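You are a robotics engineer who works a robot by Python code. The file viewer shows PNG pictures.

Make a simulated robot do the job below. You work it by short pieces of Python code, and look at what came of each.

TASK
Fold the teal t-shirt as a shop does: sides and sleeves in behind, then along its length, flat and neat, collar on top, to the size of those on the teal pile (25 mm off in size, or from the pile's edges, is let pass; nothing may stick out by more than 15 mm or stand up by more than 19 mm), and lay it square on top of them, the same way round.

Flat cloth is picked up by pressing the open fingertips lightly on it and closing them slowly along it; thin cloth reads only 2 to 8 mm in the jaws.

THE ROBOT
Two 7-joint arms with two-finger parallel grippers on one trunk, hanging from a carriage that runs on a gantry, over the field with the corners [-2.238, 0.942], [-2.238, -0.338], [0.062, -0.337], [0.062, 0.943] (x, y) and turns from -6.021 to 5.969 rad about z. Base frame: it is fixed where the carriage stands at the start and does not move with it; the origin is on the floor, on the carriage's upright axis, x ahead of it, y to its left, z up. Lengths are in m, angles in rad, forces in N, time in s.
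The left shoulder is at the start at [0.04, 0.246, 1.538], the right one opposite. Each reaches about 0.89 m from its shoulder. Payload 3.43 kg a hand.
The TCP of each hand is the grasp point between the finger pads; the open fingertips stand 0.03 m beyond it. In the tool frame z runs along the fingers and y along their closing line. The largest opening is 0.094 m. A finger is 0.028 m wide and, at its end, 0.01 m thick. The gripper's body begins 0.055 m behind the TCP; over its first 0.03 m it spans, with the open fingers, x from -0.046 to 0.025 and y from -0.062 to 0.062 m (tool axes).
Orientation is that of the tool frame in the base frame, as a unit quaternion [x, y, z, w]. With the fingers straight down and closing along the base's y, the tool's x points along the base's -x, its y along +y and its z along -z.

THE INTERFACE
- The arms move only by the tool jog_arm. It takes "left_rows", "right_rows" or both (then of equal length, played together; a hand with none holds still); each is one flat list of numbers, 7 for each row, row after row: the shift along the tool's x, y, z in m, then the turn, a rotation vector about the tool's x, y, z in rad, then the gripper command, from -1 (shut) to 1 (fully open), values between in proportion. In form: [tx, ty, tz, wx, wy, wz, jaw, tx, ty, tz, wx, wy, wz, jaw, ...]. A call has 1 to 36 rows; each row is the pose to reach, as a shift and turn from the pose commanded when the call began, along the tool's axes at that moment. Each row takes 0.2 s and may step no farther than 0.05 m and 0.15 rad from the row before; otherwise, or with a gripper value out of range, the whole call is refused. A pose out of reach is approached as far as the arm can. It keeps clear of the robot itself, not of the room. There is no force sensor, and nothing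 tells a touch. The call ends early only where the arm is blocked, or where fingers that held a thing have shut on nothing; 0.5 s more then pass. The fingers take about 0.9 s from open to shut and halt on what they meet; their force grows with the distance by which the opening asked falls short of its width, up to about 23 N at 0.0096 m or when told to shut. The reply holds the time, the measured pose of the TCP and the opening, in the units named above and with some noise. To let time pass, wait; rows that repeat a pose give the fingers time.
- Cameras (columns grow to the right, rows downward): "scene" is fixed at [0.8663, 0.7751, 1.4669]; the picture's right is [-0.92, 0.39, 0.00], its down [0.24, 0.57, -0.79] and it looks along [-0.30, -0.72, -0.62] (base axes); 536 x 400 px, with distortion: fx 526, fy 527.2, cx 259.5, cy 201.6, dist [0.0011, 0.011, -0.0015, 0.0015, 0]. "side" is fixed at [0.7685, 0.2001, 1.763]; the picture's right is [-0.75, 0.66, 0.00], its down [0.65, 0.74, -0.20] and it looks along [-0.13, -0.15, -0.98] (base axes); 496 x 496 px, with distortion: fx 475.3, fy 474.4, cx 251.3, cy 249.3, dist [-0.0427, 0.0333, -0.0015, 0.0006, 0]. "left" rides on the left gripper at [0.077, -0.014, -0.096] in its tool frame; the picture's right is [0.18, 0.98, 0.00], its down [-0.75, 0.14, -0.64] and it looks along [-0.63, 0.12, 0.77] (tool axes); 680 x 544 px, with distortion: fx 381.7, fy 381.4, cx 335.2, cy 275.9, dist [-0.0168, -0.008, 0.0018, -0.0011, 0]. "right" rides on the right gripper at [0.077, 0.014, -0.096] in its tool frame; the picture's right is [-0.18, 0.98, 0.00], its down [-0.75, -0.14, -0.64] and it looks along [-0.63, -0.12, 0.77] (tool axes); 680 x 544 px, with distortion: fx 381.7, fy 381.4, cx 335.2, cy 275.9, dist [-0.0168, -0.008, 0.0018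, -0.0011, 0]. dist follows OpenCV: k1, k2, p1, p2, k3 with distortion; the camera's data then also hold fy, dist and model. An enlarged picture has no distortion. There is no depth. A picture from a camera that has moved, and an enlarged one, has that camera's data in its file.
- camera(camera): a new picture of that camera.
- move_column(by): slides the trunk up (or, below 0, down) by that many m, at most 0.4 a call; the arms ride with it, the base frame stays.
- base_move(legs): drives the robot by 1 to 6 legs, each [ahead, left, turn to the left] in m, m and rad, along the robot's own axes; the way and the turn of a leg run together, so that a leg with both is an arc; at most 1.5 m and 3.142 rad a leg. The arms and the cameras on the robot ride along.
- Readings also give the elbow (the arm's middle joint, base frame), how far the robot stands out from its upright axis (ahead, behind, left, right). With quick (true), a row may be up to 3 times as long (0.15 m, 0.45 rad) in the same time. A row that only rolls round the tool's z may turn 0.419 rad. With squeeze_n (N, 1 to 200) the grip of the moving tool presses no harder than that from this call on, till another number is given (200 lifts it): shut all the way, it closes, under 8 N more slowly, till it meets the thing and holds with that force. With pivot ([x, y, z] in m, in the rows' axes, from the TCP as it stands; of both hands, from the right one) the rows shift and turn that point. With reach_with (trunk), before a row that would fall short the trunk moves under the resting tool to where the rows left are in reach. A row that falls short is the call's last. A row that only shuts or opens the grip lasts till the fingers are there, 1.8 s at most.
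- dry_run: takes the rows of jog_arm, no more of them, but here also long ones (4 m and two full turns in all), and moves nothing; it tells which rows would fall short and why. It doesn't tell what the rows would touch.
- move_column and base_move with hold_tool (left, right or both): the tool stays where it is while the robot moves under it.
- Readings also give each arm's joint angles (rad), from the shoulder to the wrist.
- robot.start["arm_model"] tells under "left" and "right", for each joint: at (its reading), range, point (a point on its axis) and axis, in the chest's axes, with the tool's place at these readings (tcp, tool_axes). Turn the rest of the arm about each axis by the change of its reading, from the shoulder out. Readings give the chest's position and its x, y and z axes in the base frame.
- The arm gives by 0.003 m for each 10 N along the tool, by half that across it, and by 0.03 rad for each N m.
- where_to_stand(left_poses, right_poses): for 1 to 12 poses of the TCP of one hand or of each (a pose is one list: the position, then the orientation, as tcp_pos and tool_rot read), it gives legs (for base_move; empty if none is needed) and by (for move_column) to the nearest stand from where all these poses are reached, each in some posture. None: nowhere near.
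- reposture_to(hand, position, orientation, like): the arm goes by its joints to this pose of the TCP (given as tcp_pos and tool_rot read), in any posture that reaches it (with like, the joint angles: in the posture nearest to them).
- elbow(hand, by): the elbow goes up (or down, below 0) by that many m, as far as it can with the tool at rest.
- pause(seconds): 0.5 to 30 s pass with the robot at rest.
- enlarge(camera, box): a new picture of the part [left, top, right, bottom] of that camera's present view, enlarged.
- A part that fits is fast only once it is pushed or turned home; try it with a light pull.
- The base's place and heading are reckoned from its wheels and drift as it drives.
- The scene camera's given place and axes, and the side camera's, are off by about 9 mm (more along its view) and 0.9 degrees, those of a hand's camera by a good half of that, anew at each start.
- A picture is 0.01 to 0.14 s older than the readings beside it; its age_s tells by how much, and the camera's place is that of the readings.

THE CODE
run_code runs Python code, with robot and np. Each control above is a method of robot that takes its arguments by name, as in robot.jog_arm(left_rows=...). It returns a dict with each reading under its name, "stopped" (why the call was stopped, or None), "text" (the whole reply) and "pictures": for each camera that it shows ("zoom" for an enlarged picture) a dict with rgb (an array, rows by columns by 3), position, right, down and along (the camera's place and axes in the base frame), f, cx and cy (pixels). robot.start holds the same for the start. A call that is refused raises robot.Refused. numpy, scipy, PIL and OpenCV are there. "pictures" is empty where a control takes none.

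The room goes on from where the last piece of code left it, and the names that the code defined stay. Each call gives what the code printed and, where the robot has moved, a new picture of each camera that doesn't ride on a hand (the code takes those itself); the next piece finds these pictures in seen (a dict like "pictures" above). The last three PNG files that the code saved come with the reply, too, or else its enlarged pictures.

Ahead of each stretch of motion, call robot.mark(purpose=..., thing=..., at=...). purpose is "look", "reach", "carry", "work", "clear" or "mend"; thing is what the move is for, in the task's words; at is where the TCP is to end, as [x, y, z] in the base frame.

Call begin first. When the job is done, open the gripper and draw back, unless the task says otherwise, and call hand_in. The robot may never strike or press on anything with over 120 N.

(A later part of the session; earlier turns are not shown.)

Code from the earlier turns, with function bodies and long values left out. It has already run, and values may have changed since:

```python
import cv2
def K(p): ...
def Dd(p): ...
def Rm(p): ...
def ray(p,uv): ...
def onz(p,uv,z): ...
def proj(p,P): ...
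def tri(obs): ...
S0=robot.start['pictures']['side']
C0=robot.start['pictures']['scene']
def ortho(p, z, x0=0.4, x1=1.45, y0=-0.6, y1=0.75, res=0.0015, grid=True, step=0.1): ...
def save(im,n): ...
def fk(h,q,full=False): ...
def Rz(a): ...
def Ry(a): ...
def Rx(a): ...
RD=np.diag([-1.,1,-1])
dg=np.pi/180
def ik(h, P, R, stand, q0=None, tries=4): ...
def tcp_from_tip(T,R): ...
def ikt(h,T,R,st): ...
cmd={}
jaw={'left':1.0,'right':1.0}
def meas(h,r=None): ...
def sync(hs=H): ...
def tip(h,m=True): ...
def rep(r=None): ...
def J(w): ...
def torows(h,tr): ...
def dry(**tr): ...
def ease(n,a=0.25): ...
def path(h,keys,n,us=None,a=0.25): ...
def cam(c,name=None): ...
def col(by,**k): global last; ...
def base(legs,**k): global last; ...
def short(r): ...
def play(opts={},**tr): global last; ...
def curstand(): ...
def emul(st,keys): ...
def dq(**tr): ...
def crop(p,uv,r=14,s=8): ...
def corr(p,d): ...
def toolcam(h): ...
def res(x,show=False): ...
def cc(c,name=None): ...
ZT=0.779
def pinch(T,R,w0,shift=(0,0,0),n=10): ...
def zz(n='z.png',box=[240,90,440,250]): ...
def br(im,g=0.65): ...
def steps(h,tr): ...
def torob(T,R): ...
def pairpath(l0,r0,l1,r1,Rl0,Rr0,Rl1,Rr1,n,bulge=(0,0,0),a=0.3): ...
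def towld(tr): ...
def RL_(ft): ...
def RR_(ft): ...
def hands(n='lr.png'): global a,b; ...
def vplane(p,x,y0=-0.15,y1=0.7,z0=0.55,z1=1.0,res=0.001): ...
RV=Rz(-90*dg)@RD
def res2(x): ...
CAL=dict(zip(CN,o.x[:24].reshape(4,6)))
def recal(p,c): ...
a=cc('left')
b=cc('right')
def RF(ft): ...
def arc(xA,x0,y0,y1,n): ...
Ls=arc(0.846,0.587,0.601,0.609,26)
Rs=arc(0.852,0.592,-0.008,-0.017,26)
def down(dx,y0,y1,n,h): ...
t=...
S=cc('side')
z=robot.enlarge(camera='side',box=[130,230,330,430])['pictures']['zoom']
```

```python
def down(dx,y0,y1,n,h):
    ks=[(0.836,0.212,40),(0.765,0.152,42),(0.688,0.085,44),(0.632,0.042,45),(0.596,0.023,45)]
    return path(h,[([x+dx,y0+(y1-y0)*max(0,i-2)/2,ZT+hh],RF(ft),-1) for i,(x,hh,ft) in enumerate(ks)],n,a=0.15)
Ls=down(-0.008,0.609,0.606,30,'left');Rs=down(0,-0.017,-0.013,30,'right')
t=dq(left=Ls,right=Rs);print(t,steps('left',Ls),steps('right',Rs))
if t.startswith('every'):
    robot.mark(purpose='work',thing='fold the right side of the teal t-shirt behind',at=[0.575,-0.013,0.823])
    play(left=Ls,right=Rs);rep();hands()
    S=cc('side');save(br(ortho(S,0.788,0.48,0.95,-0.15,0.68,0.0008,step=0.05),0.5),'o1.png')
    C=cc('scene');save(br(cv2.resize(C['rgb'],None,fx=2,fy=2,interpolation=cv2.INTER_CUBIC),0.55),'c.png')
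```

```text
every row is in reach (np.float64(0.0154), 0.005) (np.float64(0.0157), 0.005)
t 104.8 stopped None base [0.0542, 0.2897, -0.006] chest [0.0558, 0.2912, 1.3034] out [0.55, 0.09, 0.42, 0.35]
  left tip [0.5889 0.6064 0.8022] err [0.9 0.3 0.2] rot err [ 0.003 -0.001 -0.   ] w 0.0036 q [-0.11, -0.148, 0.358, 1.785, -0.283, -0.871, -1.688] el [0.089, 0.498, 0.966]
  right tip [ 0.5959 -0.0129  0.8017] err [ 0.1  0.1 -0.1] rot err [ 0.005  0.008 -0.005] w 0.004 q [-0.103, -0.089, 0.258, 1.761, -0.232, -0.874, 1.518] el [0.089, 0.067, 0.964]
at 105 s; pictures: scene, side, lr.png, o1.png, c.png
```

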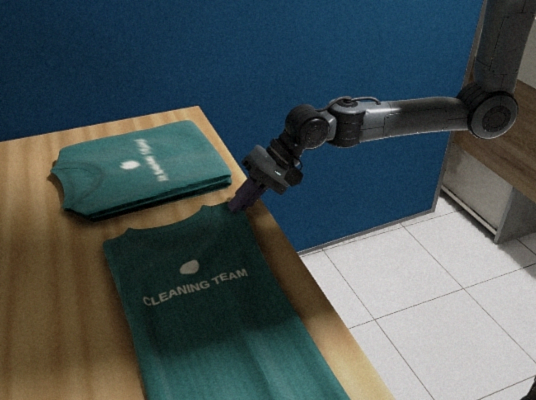

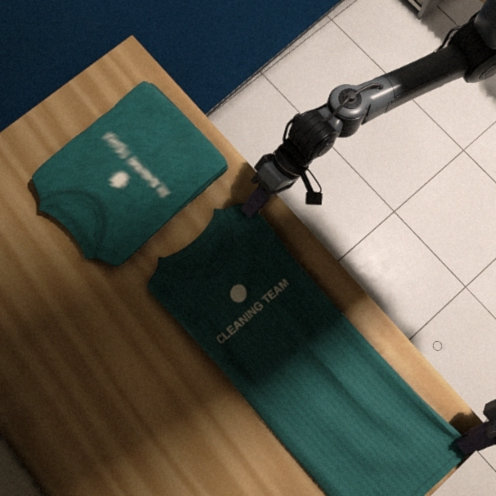

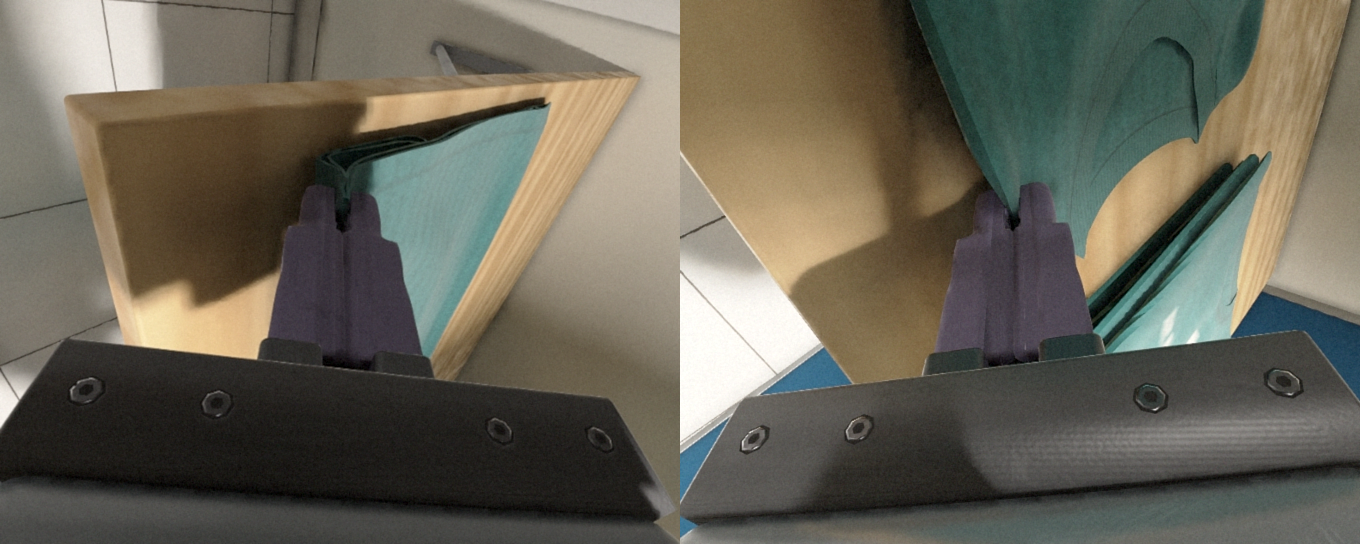

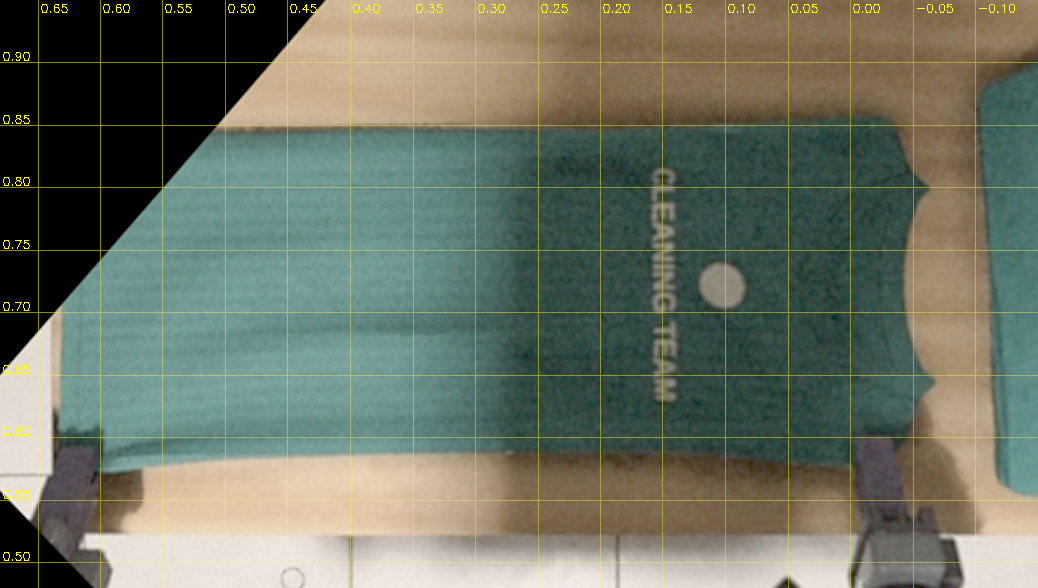

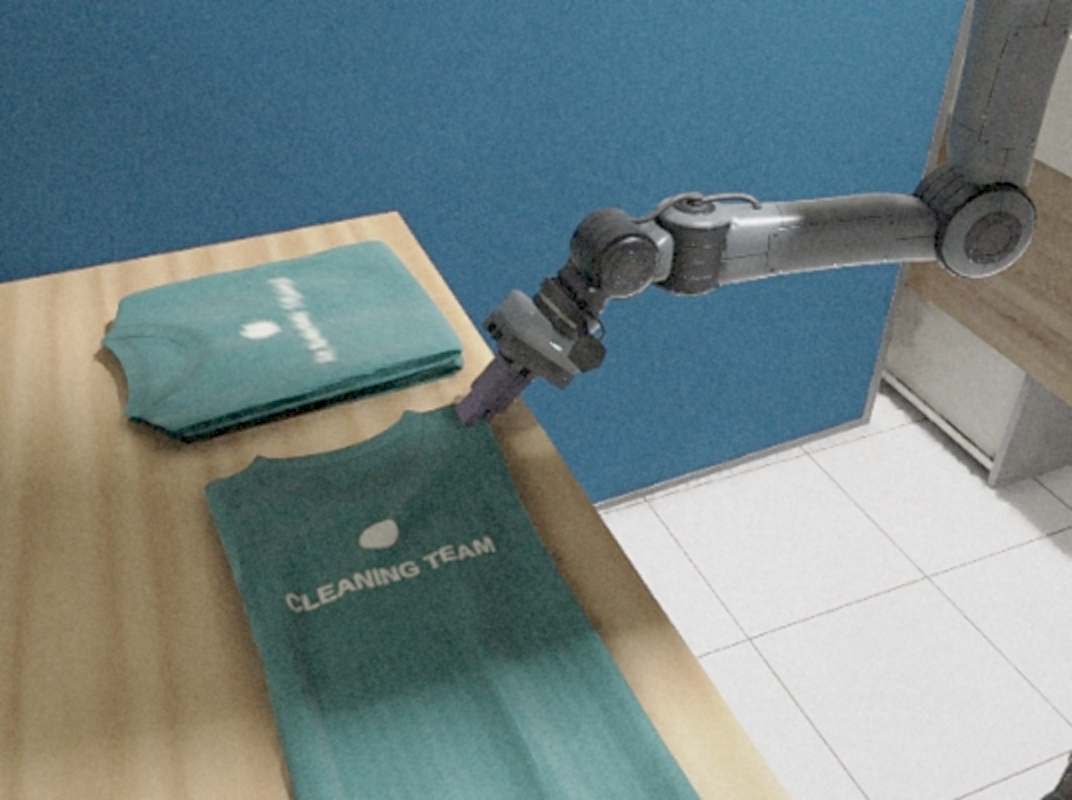

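```python
z1=robot.enlarge(camera='scene',box=[90,190,290,340])['pictures']['zoom'];save(br(cv2.resize(z1['rgb'],None,fx=2,fy=2),0.5),'c.png')
z2=robot.enlarge(camera='side',box=[140,190,340,390])['pictures']['zoom'];save(br(cv2.resize(z2['rgb'],None,fx=2,fy=2),0.45),'s.png')
za=robot.enlarge(camera='left',box=[300,60,580,284])['pictures']['zoom'];zb=robot.enlarge(camera='right',box=[300,0,620,256])['pictures']['zoom']
save(br(np.hstack([za['rgb'][:540],zb['rgb'][:540]]),0.6),'z.png')
```

```text
at 105 s; pictures: c.png, s.png, z.png
```

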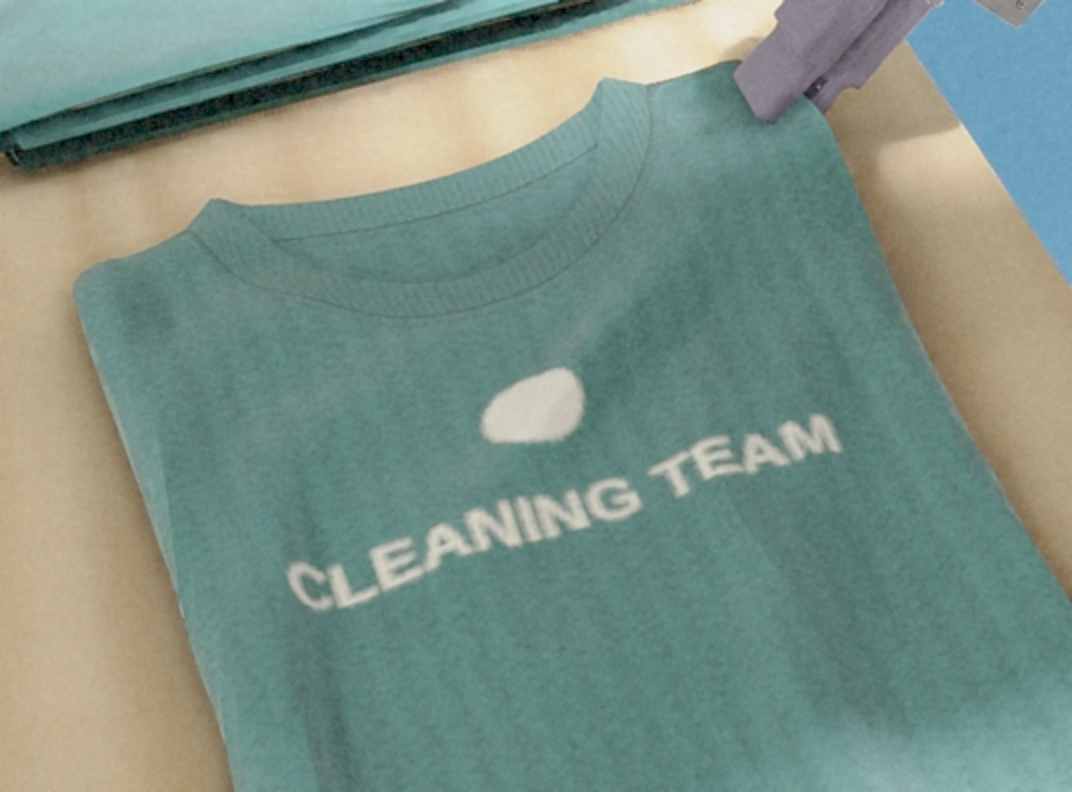

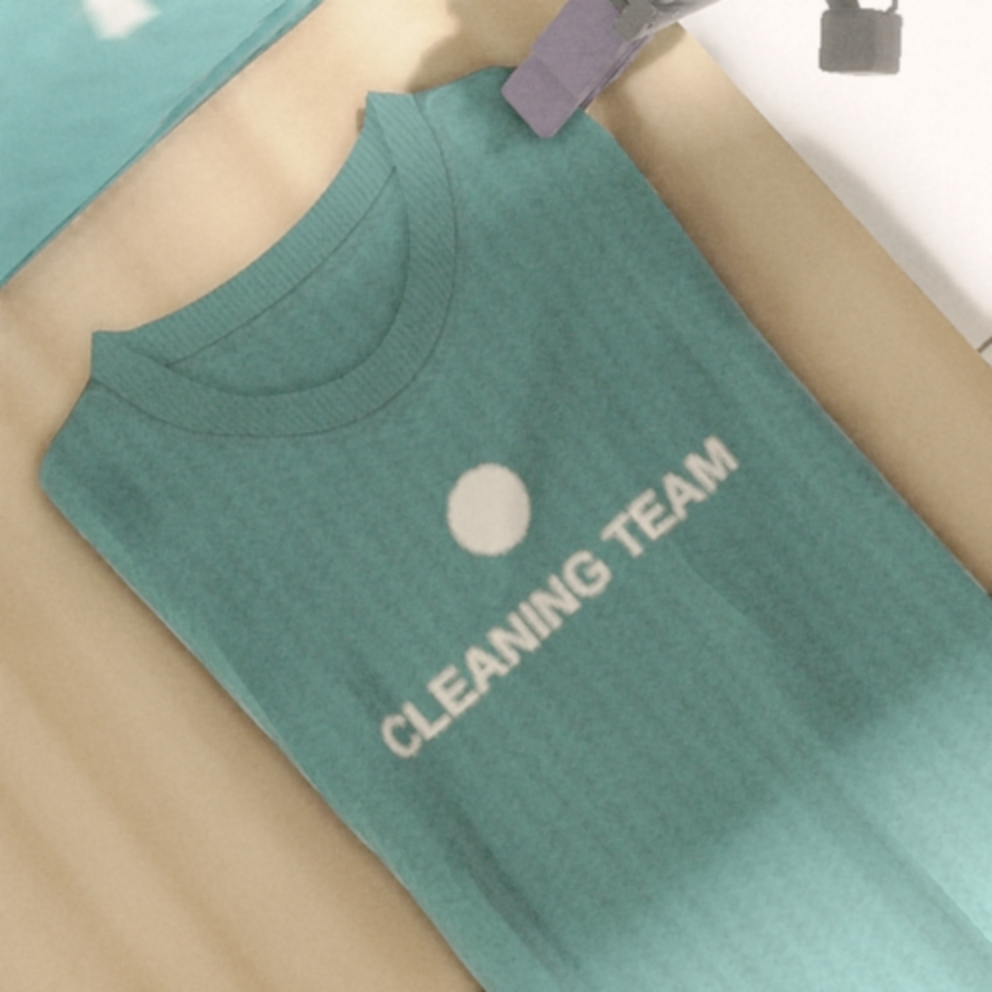

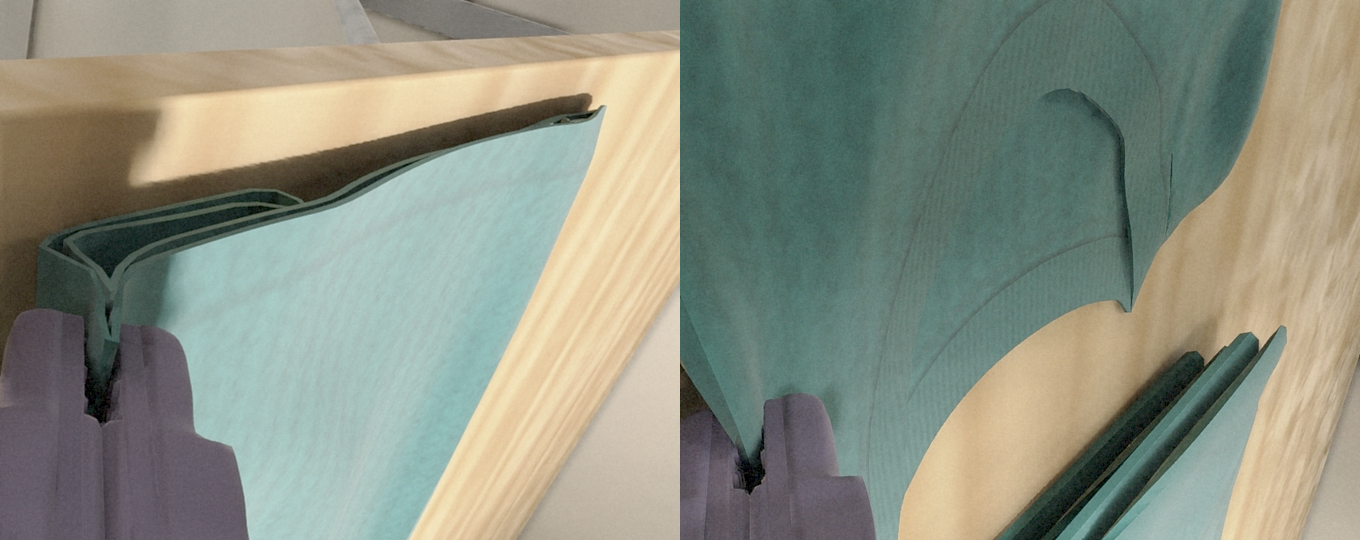

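```python
robot.mark(purpose='work',thing='fold the right side of the teal t-shirt behind',at=[0.556,-0.011,0.821])
play(left=path('left',[([0.570,0.604,0.800],RF(46),-1)],4),right=path('right',[([0.578,-0.011,0.800],RF(46),-1)],4));rep()
S=cc('side');save(br(ortho(S,0.788,0.48,0.95,-0.15,0.68,0.0008,step=0.05),0.5),'o1.png')
for st in [(0.058,0.29,-25*dg,1.2),(0.058,0.38,-25*dg,1.2),(0.058,0.45,-30*dg,1.2),(0.058,0.45,-35*dg,1.2),(0.058,0.52,-35*dg,1.15),(0.058,0.29,-15*dg,1.15)]:
    for tl,tr in ((0,0),(12,12),(12,25)):
        RLm=Ry(-tl*dg)@RD;RRm=Ry(-tr*dg)@RD
        kl=emul(st,[([0.72,0.50,0.84],RLm),([0.805,0.306,0.82],RLm),([0.805,0.306,0.785],RLm)])
        kr=emul(st,[([0.56,0.15,0.84],RRm),([0.585,0.306,0.82],RRm),([0.585,0.306,0.785],RRm)])
        t=dq(left=kl,right=kr)
        print(np.round(st,2),tl,tr,' | '.join(s[:95] for s in t.split('\n')))
```

```text
t 106.0 stopped None base [0.0542, 0.2897, -0.006] chest [0.0559, 0.2912, 1.3034] out [0.54, 0.09, 0.42, 0.34]
  left tip [0.5704 0.6043 0.7999] err [ 0.5  0.1 -0. ] rot err [0.007 0.003 0.001] w 0.0036 q [-0.169, -0.162, 0.361, 1.827, -0.297, -0.838, -1.682] el [0.07, 0.494, 0.967]
  right tip [ 0.5784 -0.0108  0.7998] err [ 0.5  0.2 -0.1] rot err [ 0.003  0.003 -0.003] w 0.004 q [-0.161, -0.105, 0.265, 1.805, -0.244, -0.834, 1.517] el [0.07, 0.072, 0.965]
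[ 0.06  0.29 -0.44  1.2 ] 0 0 right hand would fall short: row 2, 3 (row 2: joint 2, 5 at its end (1 is at the shoulder); sho
[ 0.06  0.29 -0.44  1.2 ] 12 12 right hand would fall short: row 2, 3 (row 2: joint 2 at its end (1 is at the shoulder); short 
[ 0.06  0.29 -0.44  1.2 ] 12 25 every row is in reach
[ 0.06  0.38 -0.44  1.2 ] 0 0 left hand would fall short: row 2, 3 (row 2: joint 3 at its end (1 is at the shoulder); short b | right hand would fall short: row 2, 3 (row 2: joint 2 at its end (1 is at the shoulder); short 
[ 0.06  0.38 -0.44  1.2 ] 12 12 every row is in reach
[ 0.06  0.38 -0.44  1.2 ] 12 25 every row is in reach
[ 0.06  0.45 -0.52  1.2 ] 0 0 left hand would fall short: row 1, 2, 3 (row 1: the arm would meet the robot's body; short by 0 | right hand would fall short: row 2, 3 (row 2: joint 2 at its end (1 is at the shoulder); short 
[ 0.06  0.45 -0.52  1.2 ] 12 12 every row is in reach
[ 0.06  0.45 -0.52  1.2 ] 12 25 every row is in reach
[ 0.06  0.45 -0.61  1.2 ] 0 0 left hand would fall short: row 2, 3 (row 2: joint 3 at its end (1 is at the shoulder); short b | right hand would fall short: row 2, 3 (row 2: joint 2 at its end (1 is at the shoulder); short 
[ 0.06  0.45 -0.61  1.2 ] 12 12 every row is in reach
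[ 0.06  0.45 -0.61  1.2 ] 12 25 every row is in reach
[ 0.06  0.52 -0.61  1.15] 0 0 left hand would fall short: row 2, 3 (row 2: joint 3 at its end (1 is at the shoulder); short b | right hand would fall short: row 2, 3 (row 2: joint 2 at its end (1 is at the shoulder); short 
[ 0.06  0.52 -0.61  1.15] 12 12 left hand would fall short: row 1 (row 1: joint 6 at its end (1 is at the shoulder); short by 0
[ 0.06  0.52 -0.61  1.15] 12 25 left hand would fall short: row 1 (row 1: joint 6 at its end (1 is at the shoulder); short by 0
[ 0.06  0.29 -0.26  1.15] 0 0 left hand would fall short: row 2, 3 (row 2: joint 3 at its end (1 is at the shoulder); short b | right hand would fall short: row 2, 3 (row 2: the arm would meet the other arm; short by 0.027 
[ 0.06  0.29 -0.26  1.15] 12 12 every row is in reach
[ 0.06  0.29 -0.26  1.15] 12 25 every row is in reach
at 106 s; pictures: scene, side, o1.png
```

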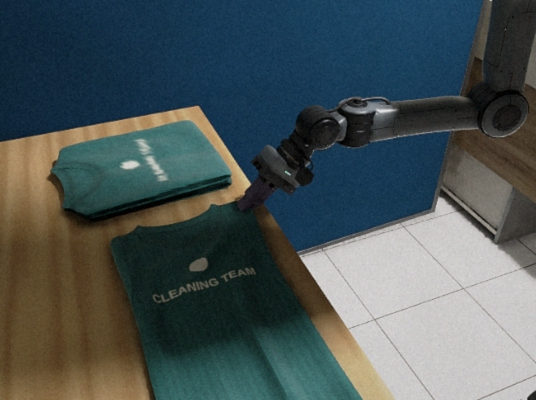

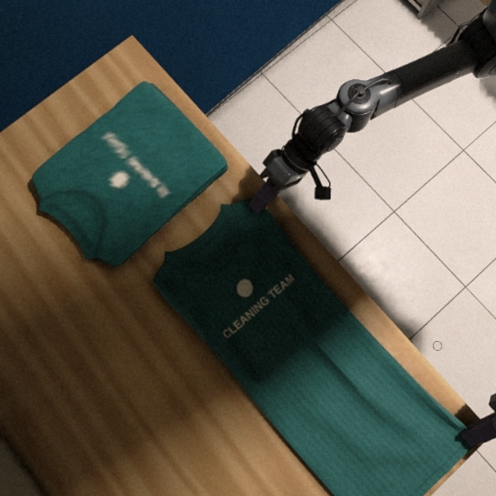

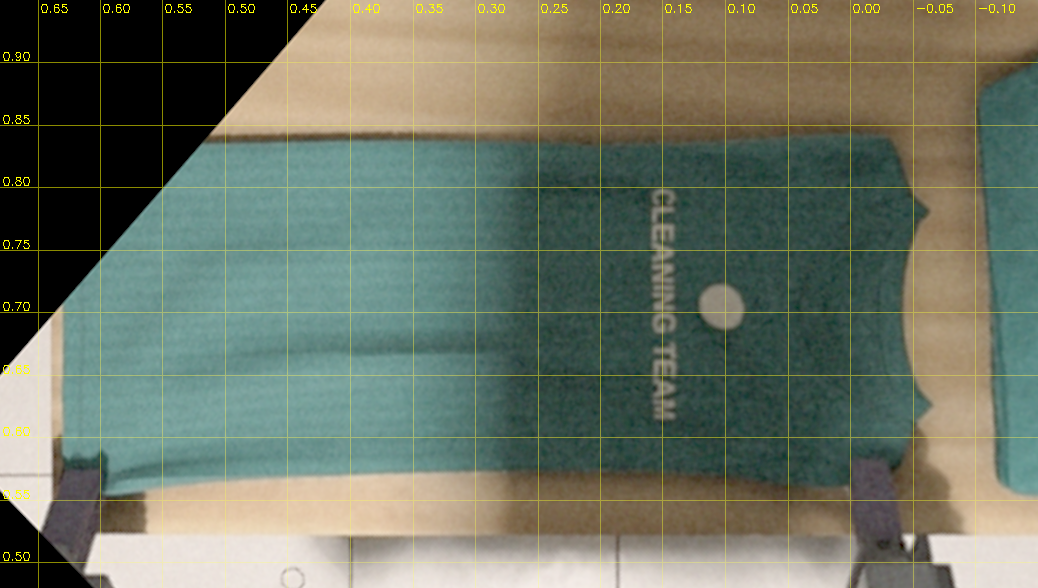

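```python
robot.mark(purpose='clear',thing='right fold of the teal t-shirt',at=[0.50,-0.011,0.90])
def rel(h,w=0.03):
    T=tip(h,False);R=cmd[h][1];z=R[:,2]
    rows=[(T+[0,0,0.001],R,J(w))]
    j0=jaw[h];c0=cmd[h];jaw[h]=J(w)
    rows+=path(h,[(T-z*0.035+[-0.004,0,0],R,J(w)),(T-z*0.06+[0,0,0.035],R,J(0.05))],7)
    jaw[h]=j0
    return rows
Ls,Rs=rel('left'),rel('right')
t=dq(left=Ls,right=Rs);print(t)
if t.startswith('every'):
    play(left=Ls,right=Rs);rep();hands()
    S=cc('side');save(br(ortho(S,0.788,0.48,0.95,-0.15,0.68,0.0008,step=0.05),0.5),'o1.png')
    z1=robot.enlarge(camera='scene',box=[90,180,383,400])['pictures']['zoom'];save(br(cv2.resize(z1['rgb'],None,fx=2,fy=2),0.5),'c.png')
```

```text
every row is in reach
t 109.0 stopped None base [0.0542, 0.2897, -0.006] chest [0.0558, 0.2912, 1.3032] out [0.51, 0.1, 0.42, 0.35]
  left tip [0.5271 0.6045 0.8765] err [ 0.2  0.2 -0.1] rot err [0.007 0.001 0.006] w 0.0508 q [-0.272, -0.155, 0.387, 2.131, -0.492, -1.011, -1.463] el [0.035, 0.497, 0.971]
  right tip [ 0.5354 -0.0115  0.8768] err [ 0.6 -0.6  0.2] rot err [ 0.003  0.004 -0.   ] w 0.0482 q [-0.246, -0.155, 0.337, 2.108, -0.44, -1.028, 1.648] el [0.041, 0.088, 0.97]
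at 109 s; pictures: scene, side, lr.png, o1.png, c.png
```

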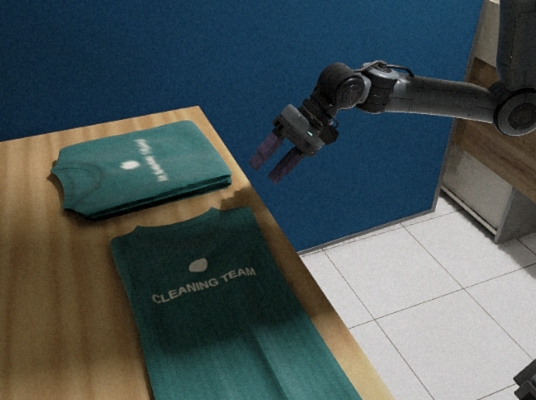

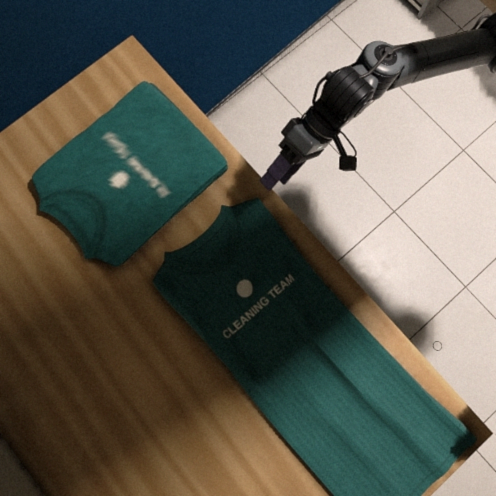

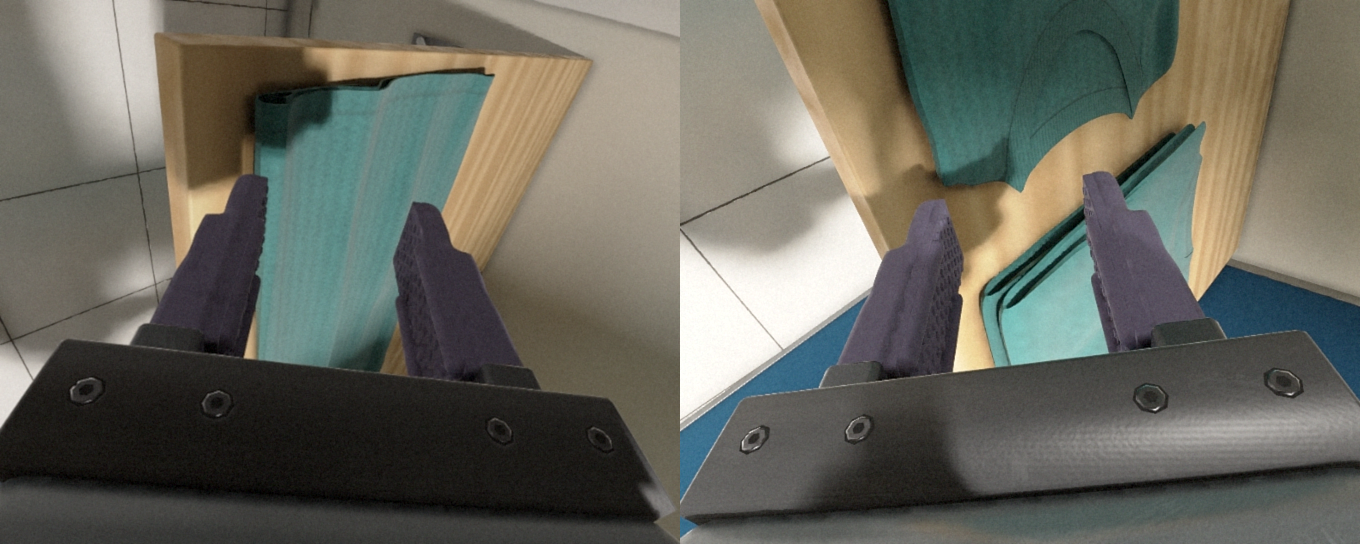

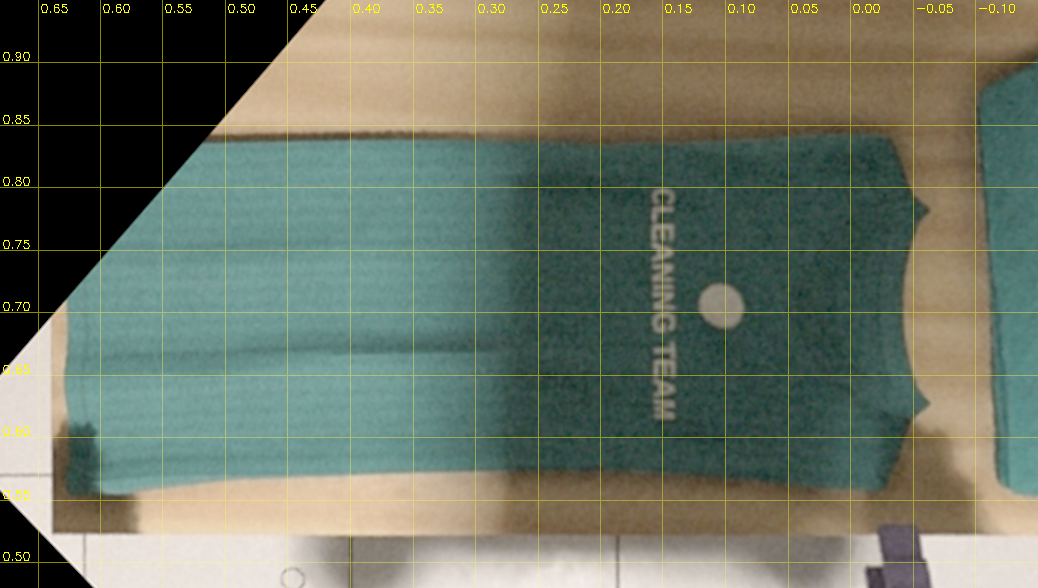

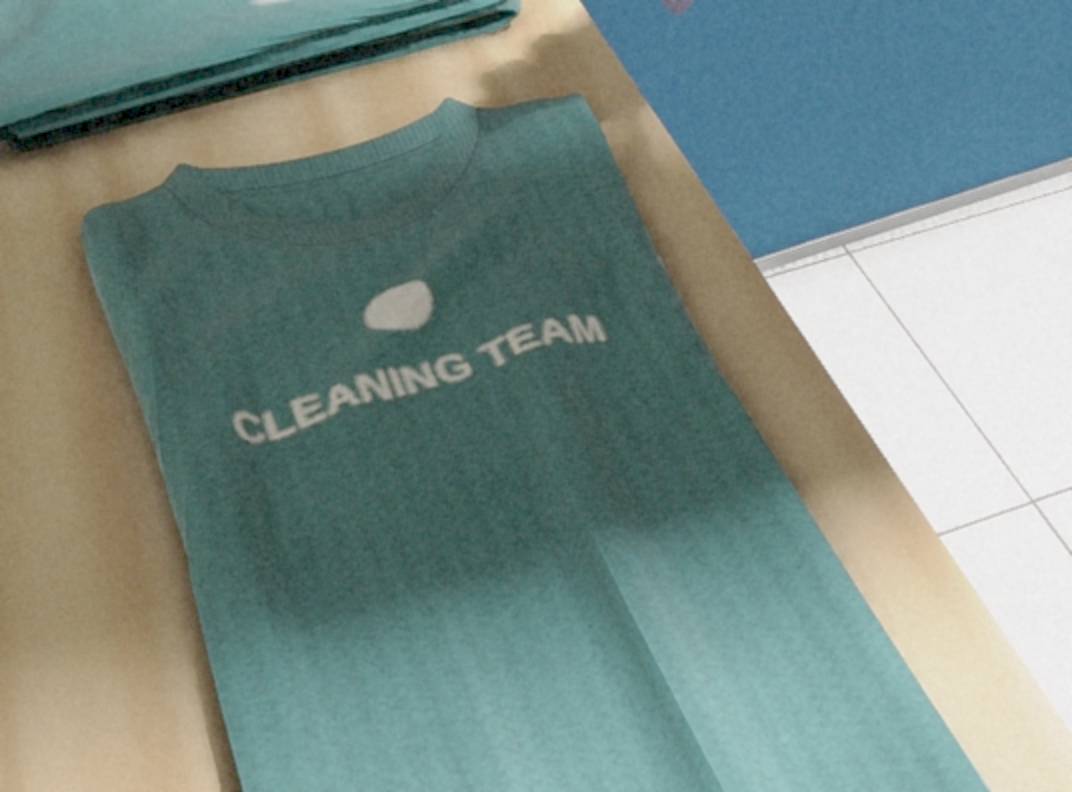

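```python
from scipy.ndimage import gaussian_filter,uniform_filter
def zc(c,box):
    p=robot.enlarge(camera=c,box=[int(v) for v in box])['pictures']['zoom'];return corr(p,CAL[c])
def boxfor(p,x0,x1,y0,y1,z0,z1):
    uv=proj(p,[[x,y,z] for x in(x0,x1) for y in(y0,y1) for z in(z0,z1)]);h,w=p['rgb'].shape[:2]
    return [max(0,uv[:,0].min()-3),max(0,uv[:,1].min()-3),min(w,uv[:,0].max()+3),min(h,uv[:,1].max()+3)]
def sweep(pa,pb,x0,x1,y0,y1,zs_,res=0.001,win=17):
    sc=[]
    ga=dict(pa);gb=dict(pb)
    for g in(ga,gb): g['rgb']=np.log(cv2.GaussianBlur(g['rgb'].astype(np.float32).mean(2),(0,0),1.0)+4)
    for z in zs_:
        A=ortho(ga,z,x0,x1,y0,y1,res,False);B=ortho(gb,z,x0,x1,y0,y1,res,False)
        A=gaussian_filter(A,0.8)-gaussian_filter(A,4);B=gaussian_filter(B,0.8)-gaussian_filter(B,4)
        A=A/np.sqrt(gaussian_filter(A*A,4)+1e-6);B=B/np.sqrt(gaussian_filter(B*B,4)+1e-6)
        sc.append(gaussian_filter(A*B,win/2.5))
    sc=gaussian_filter(np.array(sc),(0.8,0,0));return np.array(zs_)[sc.argmax(0)],sc.max(0)
def hmap(x0,x1,y0,y1,z0,z1,nx=2,ny=2):
    rows=[];rq=[]
    xs=np.linspace(x1,x0,nx+1);ys=np.linspace(y1,y0,ny+1)
    for i in range(nx):
        r_=[];q_=[]
        for j in range(ny):
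            bb=(xs[i+1]-0.01,xs[i]+0.01,ys[j+1]-0.01,ys[j]+0.01)
            pa=zc('side',boxfor(S,*bb,z0,z1));pb=zc('scene',boxfor(C,*bb,z0,z1))
            h,q=sweep(pa,pb,*bb,np.arange(z0,z1,0.001))
            n1=int(round((xs[i]-xs[i+1])/0.001));n2=int(round((ys[j]-ys[j+1])/0.001))
            r_.append(h[10:10+n1,10:10+n2]);q_.append(q[10:10+n1,10:10+n2])
        rows.append(np.hstack(r_));rq.append(np.hstack(q_))
    return np.vstack(rows),np.vstack(rq)
def showh(h,q,z0,z1,n,thr=0.2):
    im=cv2.applyColorMap(np.clip((h-z0)/(z1-z0)*255,0,255).astype(np.uint8),cv2.COLORMAP_JET)[:,:,::-1].copy();im[q<thr]=0
    save(cv2.resize(im,None,fx=2,fy=2,interpolation=cv2.INTER_NEAREST),n)
h_,q_=hmap(0.54,0.86,-0.08,0.32,0.772,0.825)
showh(h_,q_,0.775,0.82,'h.png')
np.set_printoptions(linewidth=220)
print(np.where(q_>0.2,np.round((h_-0.779)*1000),-99)[10::15,10::20].astype(int))
```

```text
[[ -2  -7  -7  -7  -7  -7  -7  -7  -7  -4  -2  -2  -1   0   0  -3  -3   1   8  -6]
 [ -2  -7  -7  -7  -6  -7  -4  -3  -2  -2  -1  -1  -2  -3   2   2   2   7   5   0]
 [  5  -2   8   1  -4   8   5   5   5  17  16  13  -1  15   2   9   7   4   1  -1]
 [ -6   0  -4   0  -1   2  11   4  11  16  16  14  11  -2   9   8   5   3   0  -2]
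 [  7  -1  -7  -1   7  -1  -6   8   9  11   5   2  11   8   7   6   3   3   1  -1]
 [  6  -2   6  -2  -7   0   7   8   9  12   5  13  12   7   6   5   3   2   0  -1]
 [ -2  -1  -1  -7  -7   6   9  11  13  12   4  12  12   8   6   5   2   0   0  -2]
 [ -7  -7   6   6   7   9  11  14  14  13  11  11  12   9   6   3   1   0   0   9]
 [ -4  -7   4  -3   7   0  12  12  13  16  13  11  11   9   7   4   0   0   0  -1]
 [ -6   2   3   3   6   1   5  11  11  17  16  12  11  10  43   6   0   0   0  -2]
 [  2   3   1  -1   8  10  11  11  11  16  15  13  11  10  45   2   0   0   0  -2]
 [ -7  -4   2  -4  -4  11   5  11  11  11  16  16  12   9   7   2   0   0   0  -1]
 [ 11  13  14  16  13   8  10  11  12  12  11  12  10   8   7   4   0   0   0  43]
 [  9  14  14  12  18  12  14  18  18  16  13  12   2  12   8   5   1   0   0  44]
 [  8   7   6   8   7   7  11  11  17  15  13  11   9  12   9   6   3   1   1   0]
 [  7   7   7   7   7   6   7   8  11  15  14  10   9   8   9   7   5   4   1   0]
 [  8   7   8   7   7   8   8   7   8  10  13   9  14   8   8   7   6   5   0  -1]
 [ 13  12  12  14   2  13  16  15   9  10  11   9   8   8   8   9   9  39   1  -1]
 [ 14  15  16  14  15  13  17  16  17  11  15  12  13  10  11  11  13   9   3   0]
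 [ 11  10  38   2   3   3  10  12  10  16  16   9   7   1 -99  12  14  11 -99   0]
 [ 22   4   0   1  -7   6  -5  -4  -1   8   6   0   4  -3  -7   6  -1  38 -99  -6]]
at 109 s; pictures: h.png
```

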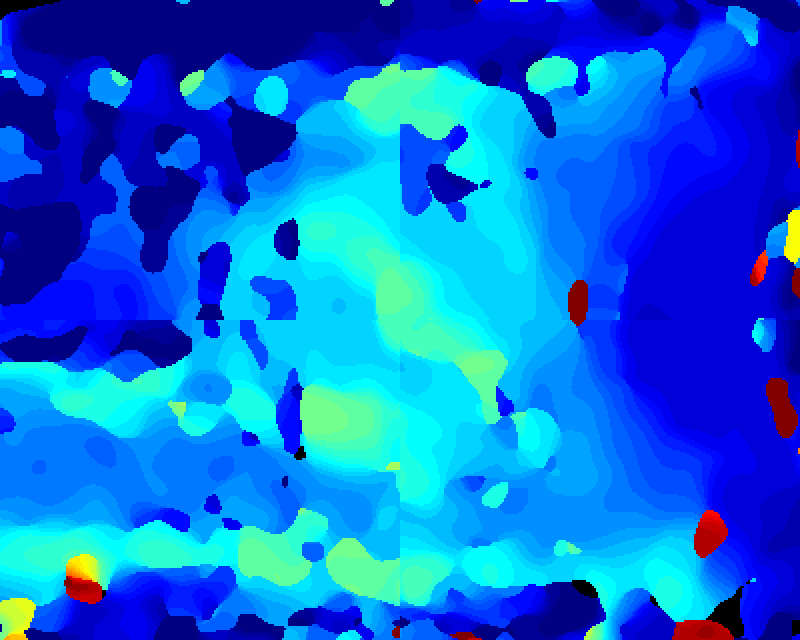

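```python
print('wall',onz(corr(S0,CAL['side']),[(210,113),(357,0)],0.0).round(3),onz(corr(C0,CAL['scene']),[(298,251),(432,209)],0.02).round(3))
RM=Ry(-12*dg)@RD
def RP(ft,lt=6,yaw=3): return Rz(yaw*dg)@Ry(-ft*dg)@Rz(90*dg)@Ry(-lt*dg)@RD
def rel2w(st,T,R): return Rz(st[2])@np.array(T)+[st[0],st[1],st[3]],Rz(st[2])@R
def w2rel(st,T,R): return Rz(-st[2])@(np.array(T)-[st[0],st[1],st[3]]),Rz(-st[2])@R
def chain(st,stp,lt=6,n=8):
    PL,PR=[0.812,0.305,0.789],[0.607,0.305,0.789]
    kl=emul(st,[([0.70,0.47,0.86],Rz(-45*dg)@Ry(-25*dg)@RD),(np.add(PL,[0,0,0.055]),RM),(PL,RM)]);kr=emul(st,[([0.56,0.16,0.86],Rz(-45*dg)@Ry(-25*dg)@RD),(np.add(PR,[0,0,0.055]),RM),(PR,RM)])
    l0,Rl0=w2rel(st,PL,RM);r0,Rr0=w2rel(st,PR,RM)
    l1,Rl1=w2rel(stp,[0.88,-0.130,1.17],RP(60,lt));r1,Rr1=w2rel(stp,[0.891,-0.335,1.17],RP(60,lt))
    A,B=pairpath(l0,r0,l1,r1,Rl0,Rr0,Rl1,Rr1,n,bulge=(-0.03,0,0))
    kl+=towld(A);kr+=towld(B)
    kl+=emul(stp,[([0.905,-0.129,1.145],RP(62,lt)),([0.75,-0.138,0.98],RP(58,lt)),([0.585,-0.147,0.84],RP(55,lt)),([0.53,-0.15,0.88],RP(55,lt))])
    kr+=emul(stp,[([0.916,-0.334,1.145],RP(62,lt)),([0.76,-0.343,0.98],RP(58,lt)),([0.595,-0.352,0.84],RP(55,lt)),([0.54,-0.355,0.88],RP(55,lt))])
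    return kl,kr
for st in [(0.056,0.291,-17*dg,1.17),(0.056,0.291,-20*dg,1.19),(0.056,0.33,-20*dg,1.19)]:
    for stp in [(0.058,-0.15,0,1.35),(0.058,-0.15,-5*dg,1.33)]:
        kl,kr=chain(st,stp);t=dq(left=kl,right=kr)
        print(np.round(st,2),np.round(stp,2),' | '.join(s[:150] for s in t.split('\n')))
```

```text
wall [[ 0.302 -0.598  0.   ]
 [-0.506 -0.593  0.   ]] [[ 0.128 -0.598  0.02 ]
 [-0.538 -0.62   0.02 ]]
[ 0.06  0.29 -0.3   1.17] [ 0.06 -0.15  0.    1.35] right hand would fall short: row 2, 3, 4, 5, 11, 12, 13, 14, 15 (row 2: the arm would meet the robot's body; short by 0.073 m and 0.419 rad; another p
[ 0.06  0.29 -0.3   1.17] [ 0.06 -0.15 -0.09  1.33] right hand would fall short: row 2, 3, 4, 5, 10, 11, 12, 13, 14, 15 (row 2: the arm would meet the robot's body; short by 0.073 m and 0.419 rad; anoth
[ 0.06  0.29 -0.35  1.19] [ 0.06 -0.15  0.    1.35] right hand would fall short: row 2, 3, 4, 5, 11, 12, 13, 14, 15 (row 2: the arm would meet the robot's body; short by 0.082 m and 0.471 rad; another p
[ 0.06  0.29 -0.35  1.19] [ 0.06 -0.15 -0.09  1.33] right hand would fall short: row 2, 3, 4, 5, 10, 11, 12, 13, 14, 15 (row 2: the arm would meet the robot's body; short by 0.082 m and 0.471 rad; anoth
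[ 0.06  0.33 -0.35  1.19] [ 0.06 -0.15  0.    1.35] right hand would fall short: row 2, 3, 4, 5, 11, 12, 13, 14, 15 (row 2: the arm would meet the robot's body; short by 0.07 m and 0.401 rad; another po
[ 0.06  0.33 -0.35  1.19] [ 0.06 -0.15 -0.09  1.33] right hand would fall short: row 2, 3, 4, 5, 10, 11, 12, 13, 14, 15 (row 2: the arm would meet the robot's body; short by 0.07 m and 0.401 rad; anothe
at 109 s; pictures: scene, side
```

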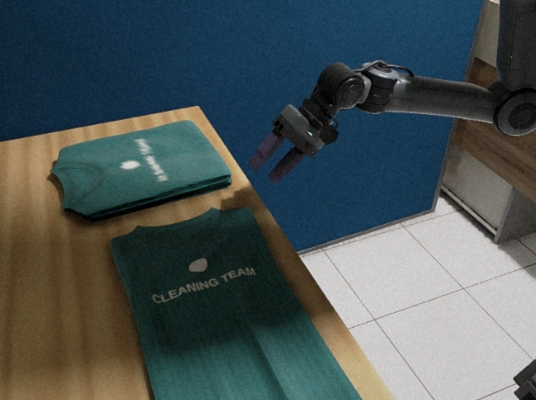

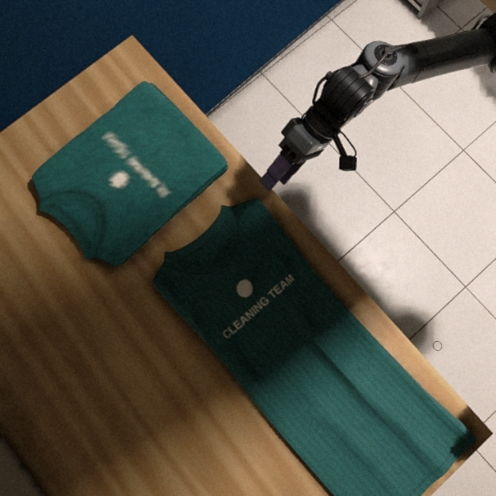

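```python
def chain(st,stp,tl=12,tr=22,ltl=4,ltr=14,n=6,upto=99):
    RML=Ry(-tl*dg)@RD;RMR=Ry(-tr*dg)@RD
    PL,PR=[0.812,0.305,0.789],[0.607,0.305,0.789]
    kl=emul(st,[([0.70,0.47,0.86],Rz(-45*dg)@Ry(-25*dg)@RD),(np.add(PL,[0,0,0.05]),RML),(PL,RML)]);kr=emul(st,[([0.56,0.16,0.85],Rz(-30*dg)@Ry(-30*dg)@RD),(np.add(PR,[0,0,0.05]),RMR),(PR,RMR)])
    l0,Rl0=w2rel(st,PL,RML);r0,Rr0=w2rel(st,PR,RMR)
    l1,Rl1=w2rel(stp,[0.86,-0.130,1.17],RP(60,ltl));r1,Rr1=w2rel(stp,[0.871,-0.335,1.17],RP(60,ltr))
    A,B=pairpath(l0,r0,l1,r1,Rl0,Rr0,Rl1,Rr1,n,bulge=(-0.02,0,0))
    kl+=towld(A);kr+=towld(B)
    kl+=emul(stp,[([0.905,-0.129,1.145],RP(62,ltl)),([0.75,-0.138,0.98],RP(58,ltl)),([0.585,-0.147,0.84],RP(55,ltl)),([0.53,-0.15,0.88],RP(55,ltl))])
    kr+=emul(stp,[([0.916,-0.334,1.145],RP(62,ltr)),([0.76,-0.343,0.98],RP(58,ltr)),([0.595,-0.352,0.84],RP(55,ltr)),([0.54,-0.355,0.88],RP(55,ltr))])
    return kl[:upto],kr[:upto]
stp=(0.058,-0.15,0,1.35)
for st in [(0.056,0.291,-20*dg,1.2),(0.056,0.291,-22*dg,1.24),(0.056,0.36,-25*dg,1.24)]:
    for tl,tr in ((12,12),(12,20),(14,26)):
        kl,kr=chain(st,stp,tl,tr,tl-8,tr-8);t=dq(left=kl,right=kr)
        print(np.round(st,2),tl,tr,' | '.join(s[:130] for s in t.split('\n')))
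```

```text
[ 0.06  0.29 -0.35  1.2 ] 12 12 right hand would fall short: row 2, 3, 4, 5, 9, 10, 11, 12, 13 (row 2: the arm would meet the robot's body; short by 0.071 m and 0
[ 0.06  0.29 -0.35  1.2 ] 12 20 right hand would fall short: row 2, 3, 4, 9, 10, 11, 12, 13 (row 2: the arm would meet the robot's body; short by 0.049 m and 0.17
[ 0.06  0.29 -0.35  1.2 ] 14 26 right hand would fall short: row 9, 10, 11, 12, 13 (row 9: joint 2, 7 at its end (1 is at the shoulder); short by 0.002 m and 0.64
[ 0.06  0.29 -0.38  1.24] 12 12 right hand would fall short: row 2, 3, 9, 10, 11, 12, 13 (row 2: the arm would meet the robot's body; short by 0.034 m and 0.14 ra
[ 0.06  0.29 -0.38  1.24] 12 20 right hand would fall short: row 9, 10, 11, 12, 13 (row 9: joint 2, 7 at its end (1 is at the shoulder); short by 0.005 m and 0.78
[ 0.06  0.29 -0.38  1.24] 14 26 right hand would fall short: row 9, 10, 11, 12, 13 (row 9: joint 2, 7 at its end (1 is at the shoulder); short by 0.002 m and 0.64
[ 0.06  0.36 -0.44  1.24] 12 12 right hand would fall short: row 9, 10, 11, 12, 13 (row 9: the arm would meet the robot's body; short by 0.006 m and 0.925 rad; an
[ 0.06  0.36 -0.44  1.24] 12 20 right hand would fall short: row 9, 10, 11, 12, 13 (row 9: joint 2, 7 at its end (1 is at the shoulder); short by 0.005 m and 0.78
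[ 0.06  0.36 -0.44  1.24] 14 26 right hand would fall short: row 9, 10, 11, 12, 13 (row 9: joint 2, 7 at its end (1 is at the shoulder); short by 0.002 m and 0.64
at 109 s; pictures: scene, side
```

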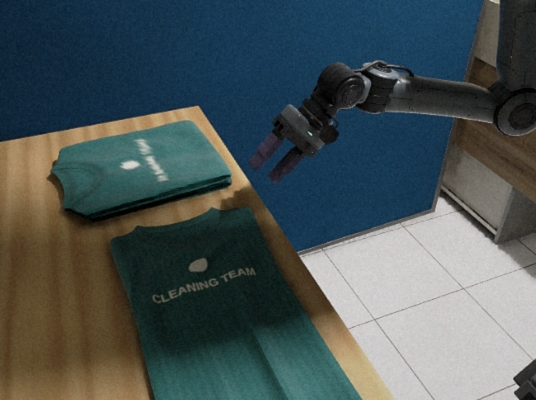

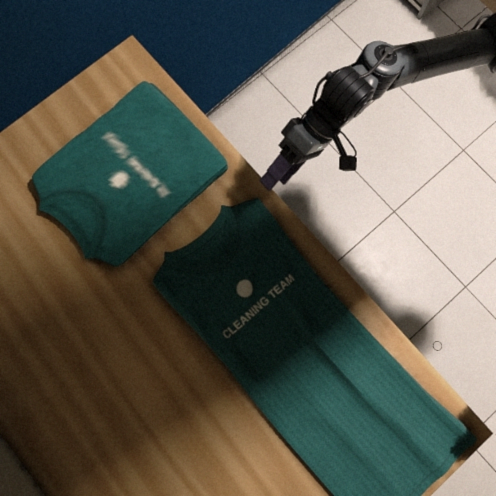

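```python
for T,R in (([0.871,-0.335,1.17],RP(60,6)),([0.916,-0.334,1.145],RP(62,6)),([0.595,-0.352,0.84],RP(55,6)),([0.70,-0.335,1.15],RP(45,6))):
    print(ikt('right',T,R,stp),'|',ikt('left',np.add(T,[-0.011,0.205,0]),R,stp))
st=(0.056,0.36,-25*dg,1.24)
print(ikt('right',[0.607,0.305,0.789],RM,st),ikt('left',[0.812,0.305,0.789],RM,st))
def chain(st,stp,tl,tr,ltl,ltr,xm,zm,ftm,n=5):
    RML=Ry(-tl*dg)@RD;RMR=Ry(-tr*dg)@RD
    PL,PR=[0.812,0.305,0.789],[0.607,0.305,0.789]
    kl=emul(st,[([0.70,0.47,0.86],Rz(-45*dg)@Ry(-25*dg)@RD),(np.add(PL,[0,0,0.05]),RML),(PL,RML)]);kr=emul(st,[([0.56,0.16,0.85],Rz(-30*dg)@Ry(-30*dg)@RD),(np.add(PR,[0,0,0.05]),RMR),(PR,RMR)])
    l0,Rl0=w2rel(st,PL,RML);r0,Rr0=w2rel(st,PR,RMR)
    l1,Rl1=w2rel(stp,[xm,-0.130,zm],RP(ftm,ltl));r1,Rr1=w2rel(stp,[xm+0.011,-0.335,zm],RP(ftm,ltr))
    A,B=pairpath(l0,r0,l1,r1,Rl0,Rr0,Rl1,Rr1,n)
    kl+=towld(A);kr+=towld(B)
    kl+=emul(stp,[([0.905,-0.129,1.145],RP(62,ltl)),([0.75,-0.138,0.98],RP(58,ltl)),([0.585,-0.147,0.84],RP(55,ltl)),([0.53,-0.15,0.88],RP(55,ltl))])
    kr+=emul(stp,[([0.916,-0.334,1.145],RP(62,ltr)),([0.76,-0.343,0.98],RP(58,ltr)),([0.595,-0.352,0.84],RP(55,ltr)),([0.54,-0.355,0.88],RP(55,ltr))])
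    return kl,kr
for xm,zm,ftm in ((0.68,0.95,15),(0.68,0.95,35),(0.72,1.05,30),(0.75,1.15,45),(0.62,0.93,10)):
  for lt in (0,6):
    kl,kr=chain(st,stp,12,12,lt,lt,xm,zm,ftm);t=dq(left=kl,right=kr)
    print(xm,zm,ftm,lt,' | '.join(s[:130] for s in t.split('\n')))
```

```text
0.0000 [ 0.9   0.32 -0.41  1.28 -0.57 -0.86 -0.66] el[ 0.37 -0.49  1.17] | 0.0000 [ 0.94 -0.37 -0.41  0.92  0.85 -0.85  1.32] el[ 0.37 -0.04  1.19]
0.0000 [ 0.99  0.29 -0.54  1.03 -0.42 -0.67 -0.72] el[ 0.39 -0.48  1.19] | 0.0001 [ 1.08 -0.37 -0.36  0.59  0.64 -0.68  1.57] el[ 0.39 -0.04  1.23]
0.0000 [ 0.08  0.68 -0.79  1.73  0.22 -0.57 -0.78] el[ 0.14 -0.59  1.08] | 0.0000 [-0.08 -0.37 -0.52  1.37  0.82 -0.3   1.27] el[ 0.1  -0.04  1.04]
0.0000 [ 0.53 -0.26  0.26  1.88 -0.79 -1.63 -1.13] el[ 0.29 -0.32  1.08] | 0.0000 [ 0.99  0.14 -1.15  1.63  0.9  -1.8   1.84] el[0.39 0.11 1.17]
0.0006 [ 0.8  -0.37 -0.73  0.78 -0.91 -1.29  1.26] el[0.26 0.15 1.04] 0.0000 [ 0.83 -0.02 -0.05  0.75  0.38 -1.37  0.1 ] el[0.44 0.44 1.03]
0.68 0.95 15 0 right hand would fall short: row 8, 9, 10, 11, 12 (row 8: joint 5, 7 at its end (1 is at the shoulder); short by 0.004 m and 0.681
0.68 0.95 15 6 right hand would fall short: row 8, 9, 10, 11, 12 (row 8: joint 5, 7 at its end (1 is at the shoulder); short by 0.003 m and 0.541
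0.68 0.95 35 0 right hand would fall short: row 8, 9, 10, 11, 12 (row 8: the arm would meet the robot's body; short by 0.006 m and 0.995 rad; ano
0.68 0.95 35 6 right hand would fall short: row 8, 9, 10, 11, 12 (row 8: the arm would meet the robot's body; short by 0.006 m and 1.065 rad; ano
0.72 1.05 30 0 right hand would fall short: row 8, 9, 10, 11, 12 (row 8: joint 5, 7 at its end (1 is at the shoulder); short by 0.004 m and 0.576
0.72 1.05 30 6 right hand would fall short: row 8, 9, 10, 11, 12 (row 8: joint 5, 7 at its end (1 is at the shoulder); short by 0.003 m and 0.419
0.75 1.15 45 0 right hand would fall short: row 8, 9, 10, 11, 12 (row 8: the arm would meet the robot's body; short by 0.002 m and 0.244 rad; ano
0.75 1.15 45 6 right hand would fall short: row 8, 9, 10, 11, 12 (row 8: the arm would meet the robot's body; short by 0.001 m and 0.157 rad; ano
0.62 0.93 10 0 right hand would fall short: row 8, 9, 10, 11, 12 (row 8: joint 5, 7 at its end (1 is at the shoulder); short by 0.006 m and 1.117
0.62 0.93 10 6 right hand would fall short: row 8, 9, 10, 11, 12 (row 8: joint 5, 7 at its end (1 is at the shoulder); short by 0.005 m and 0.977
at 109 s; pictures: scene, side
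```

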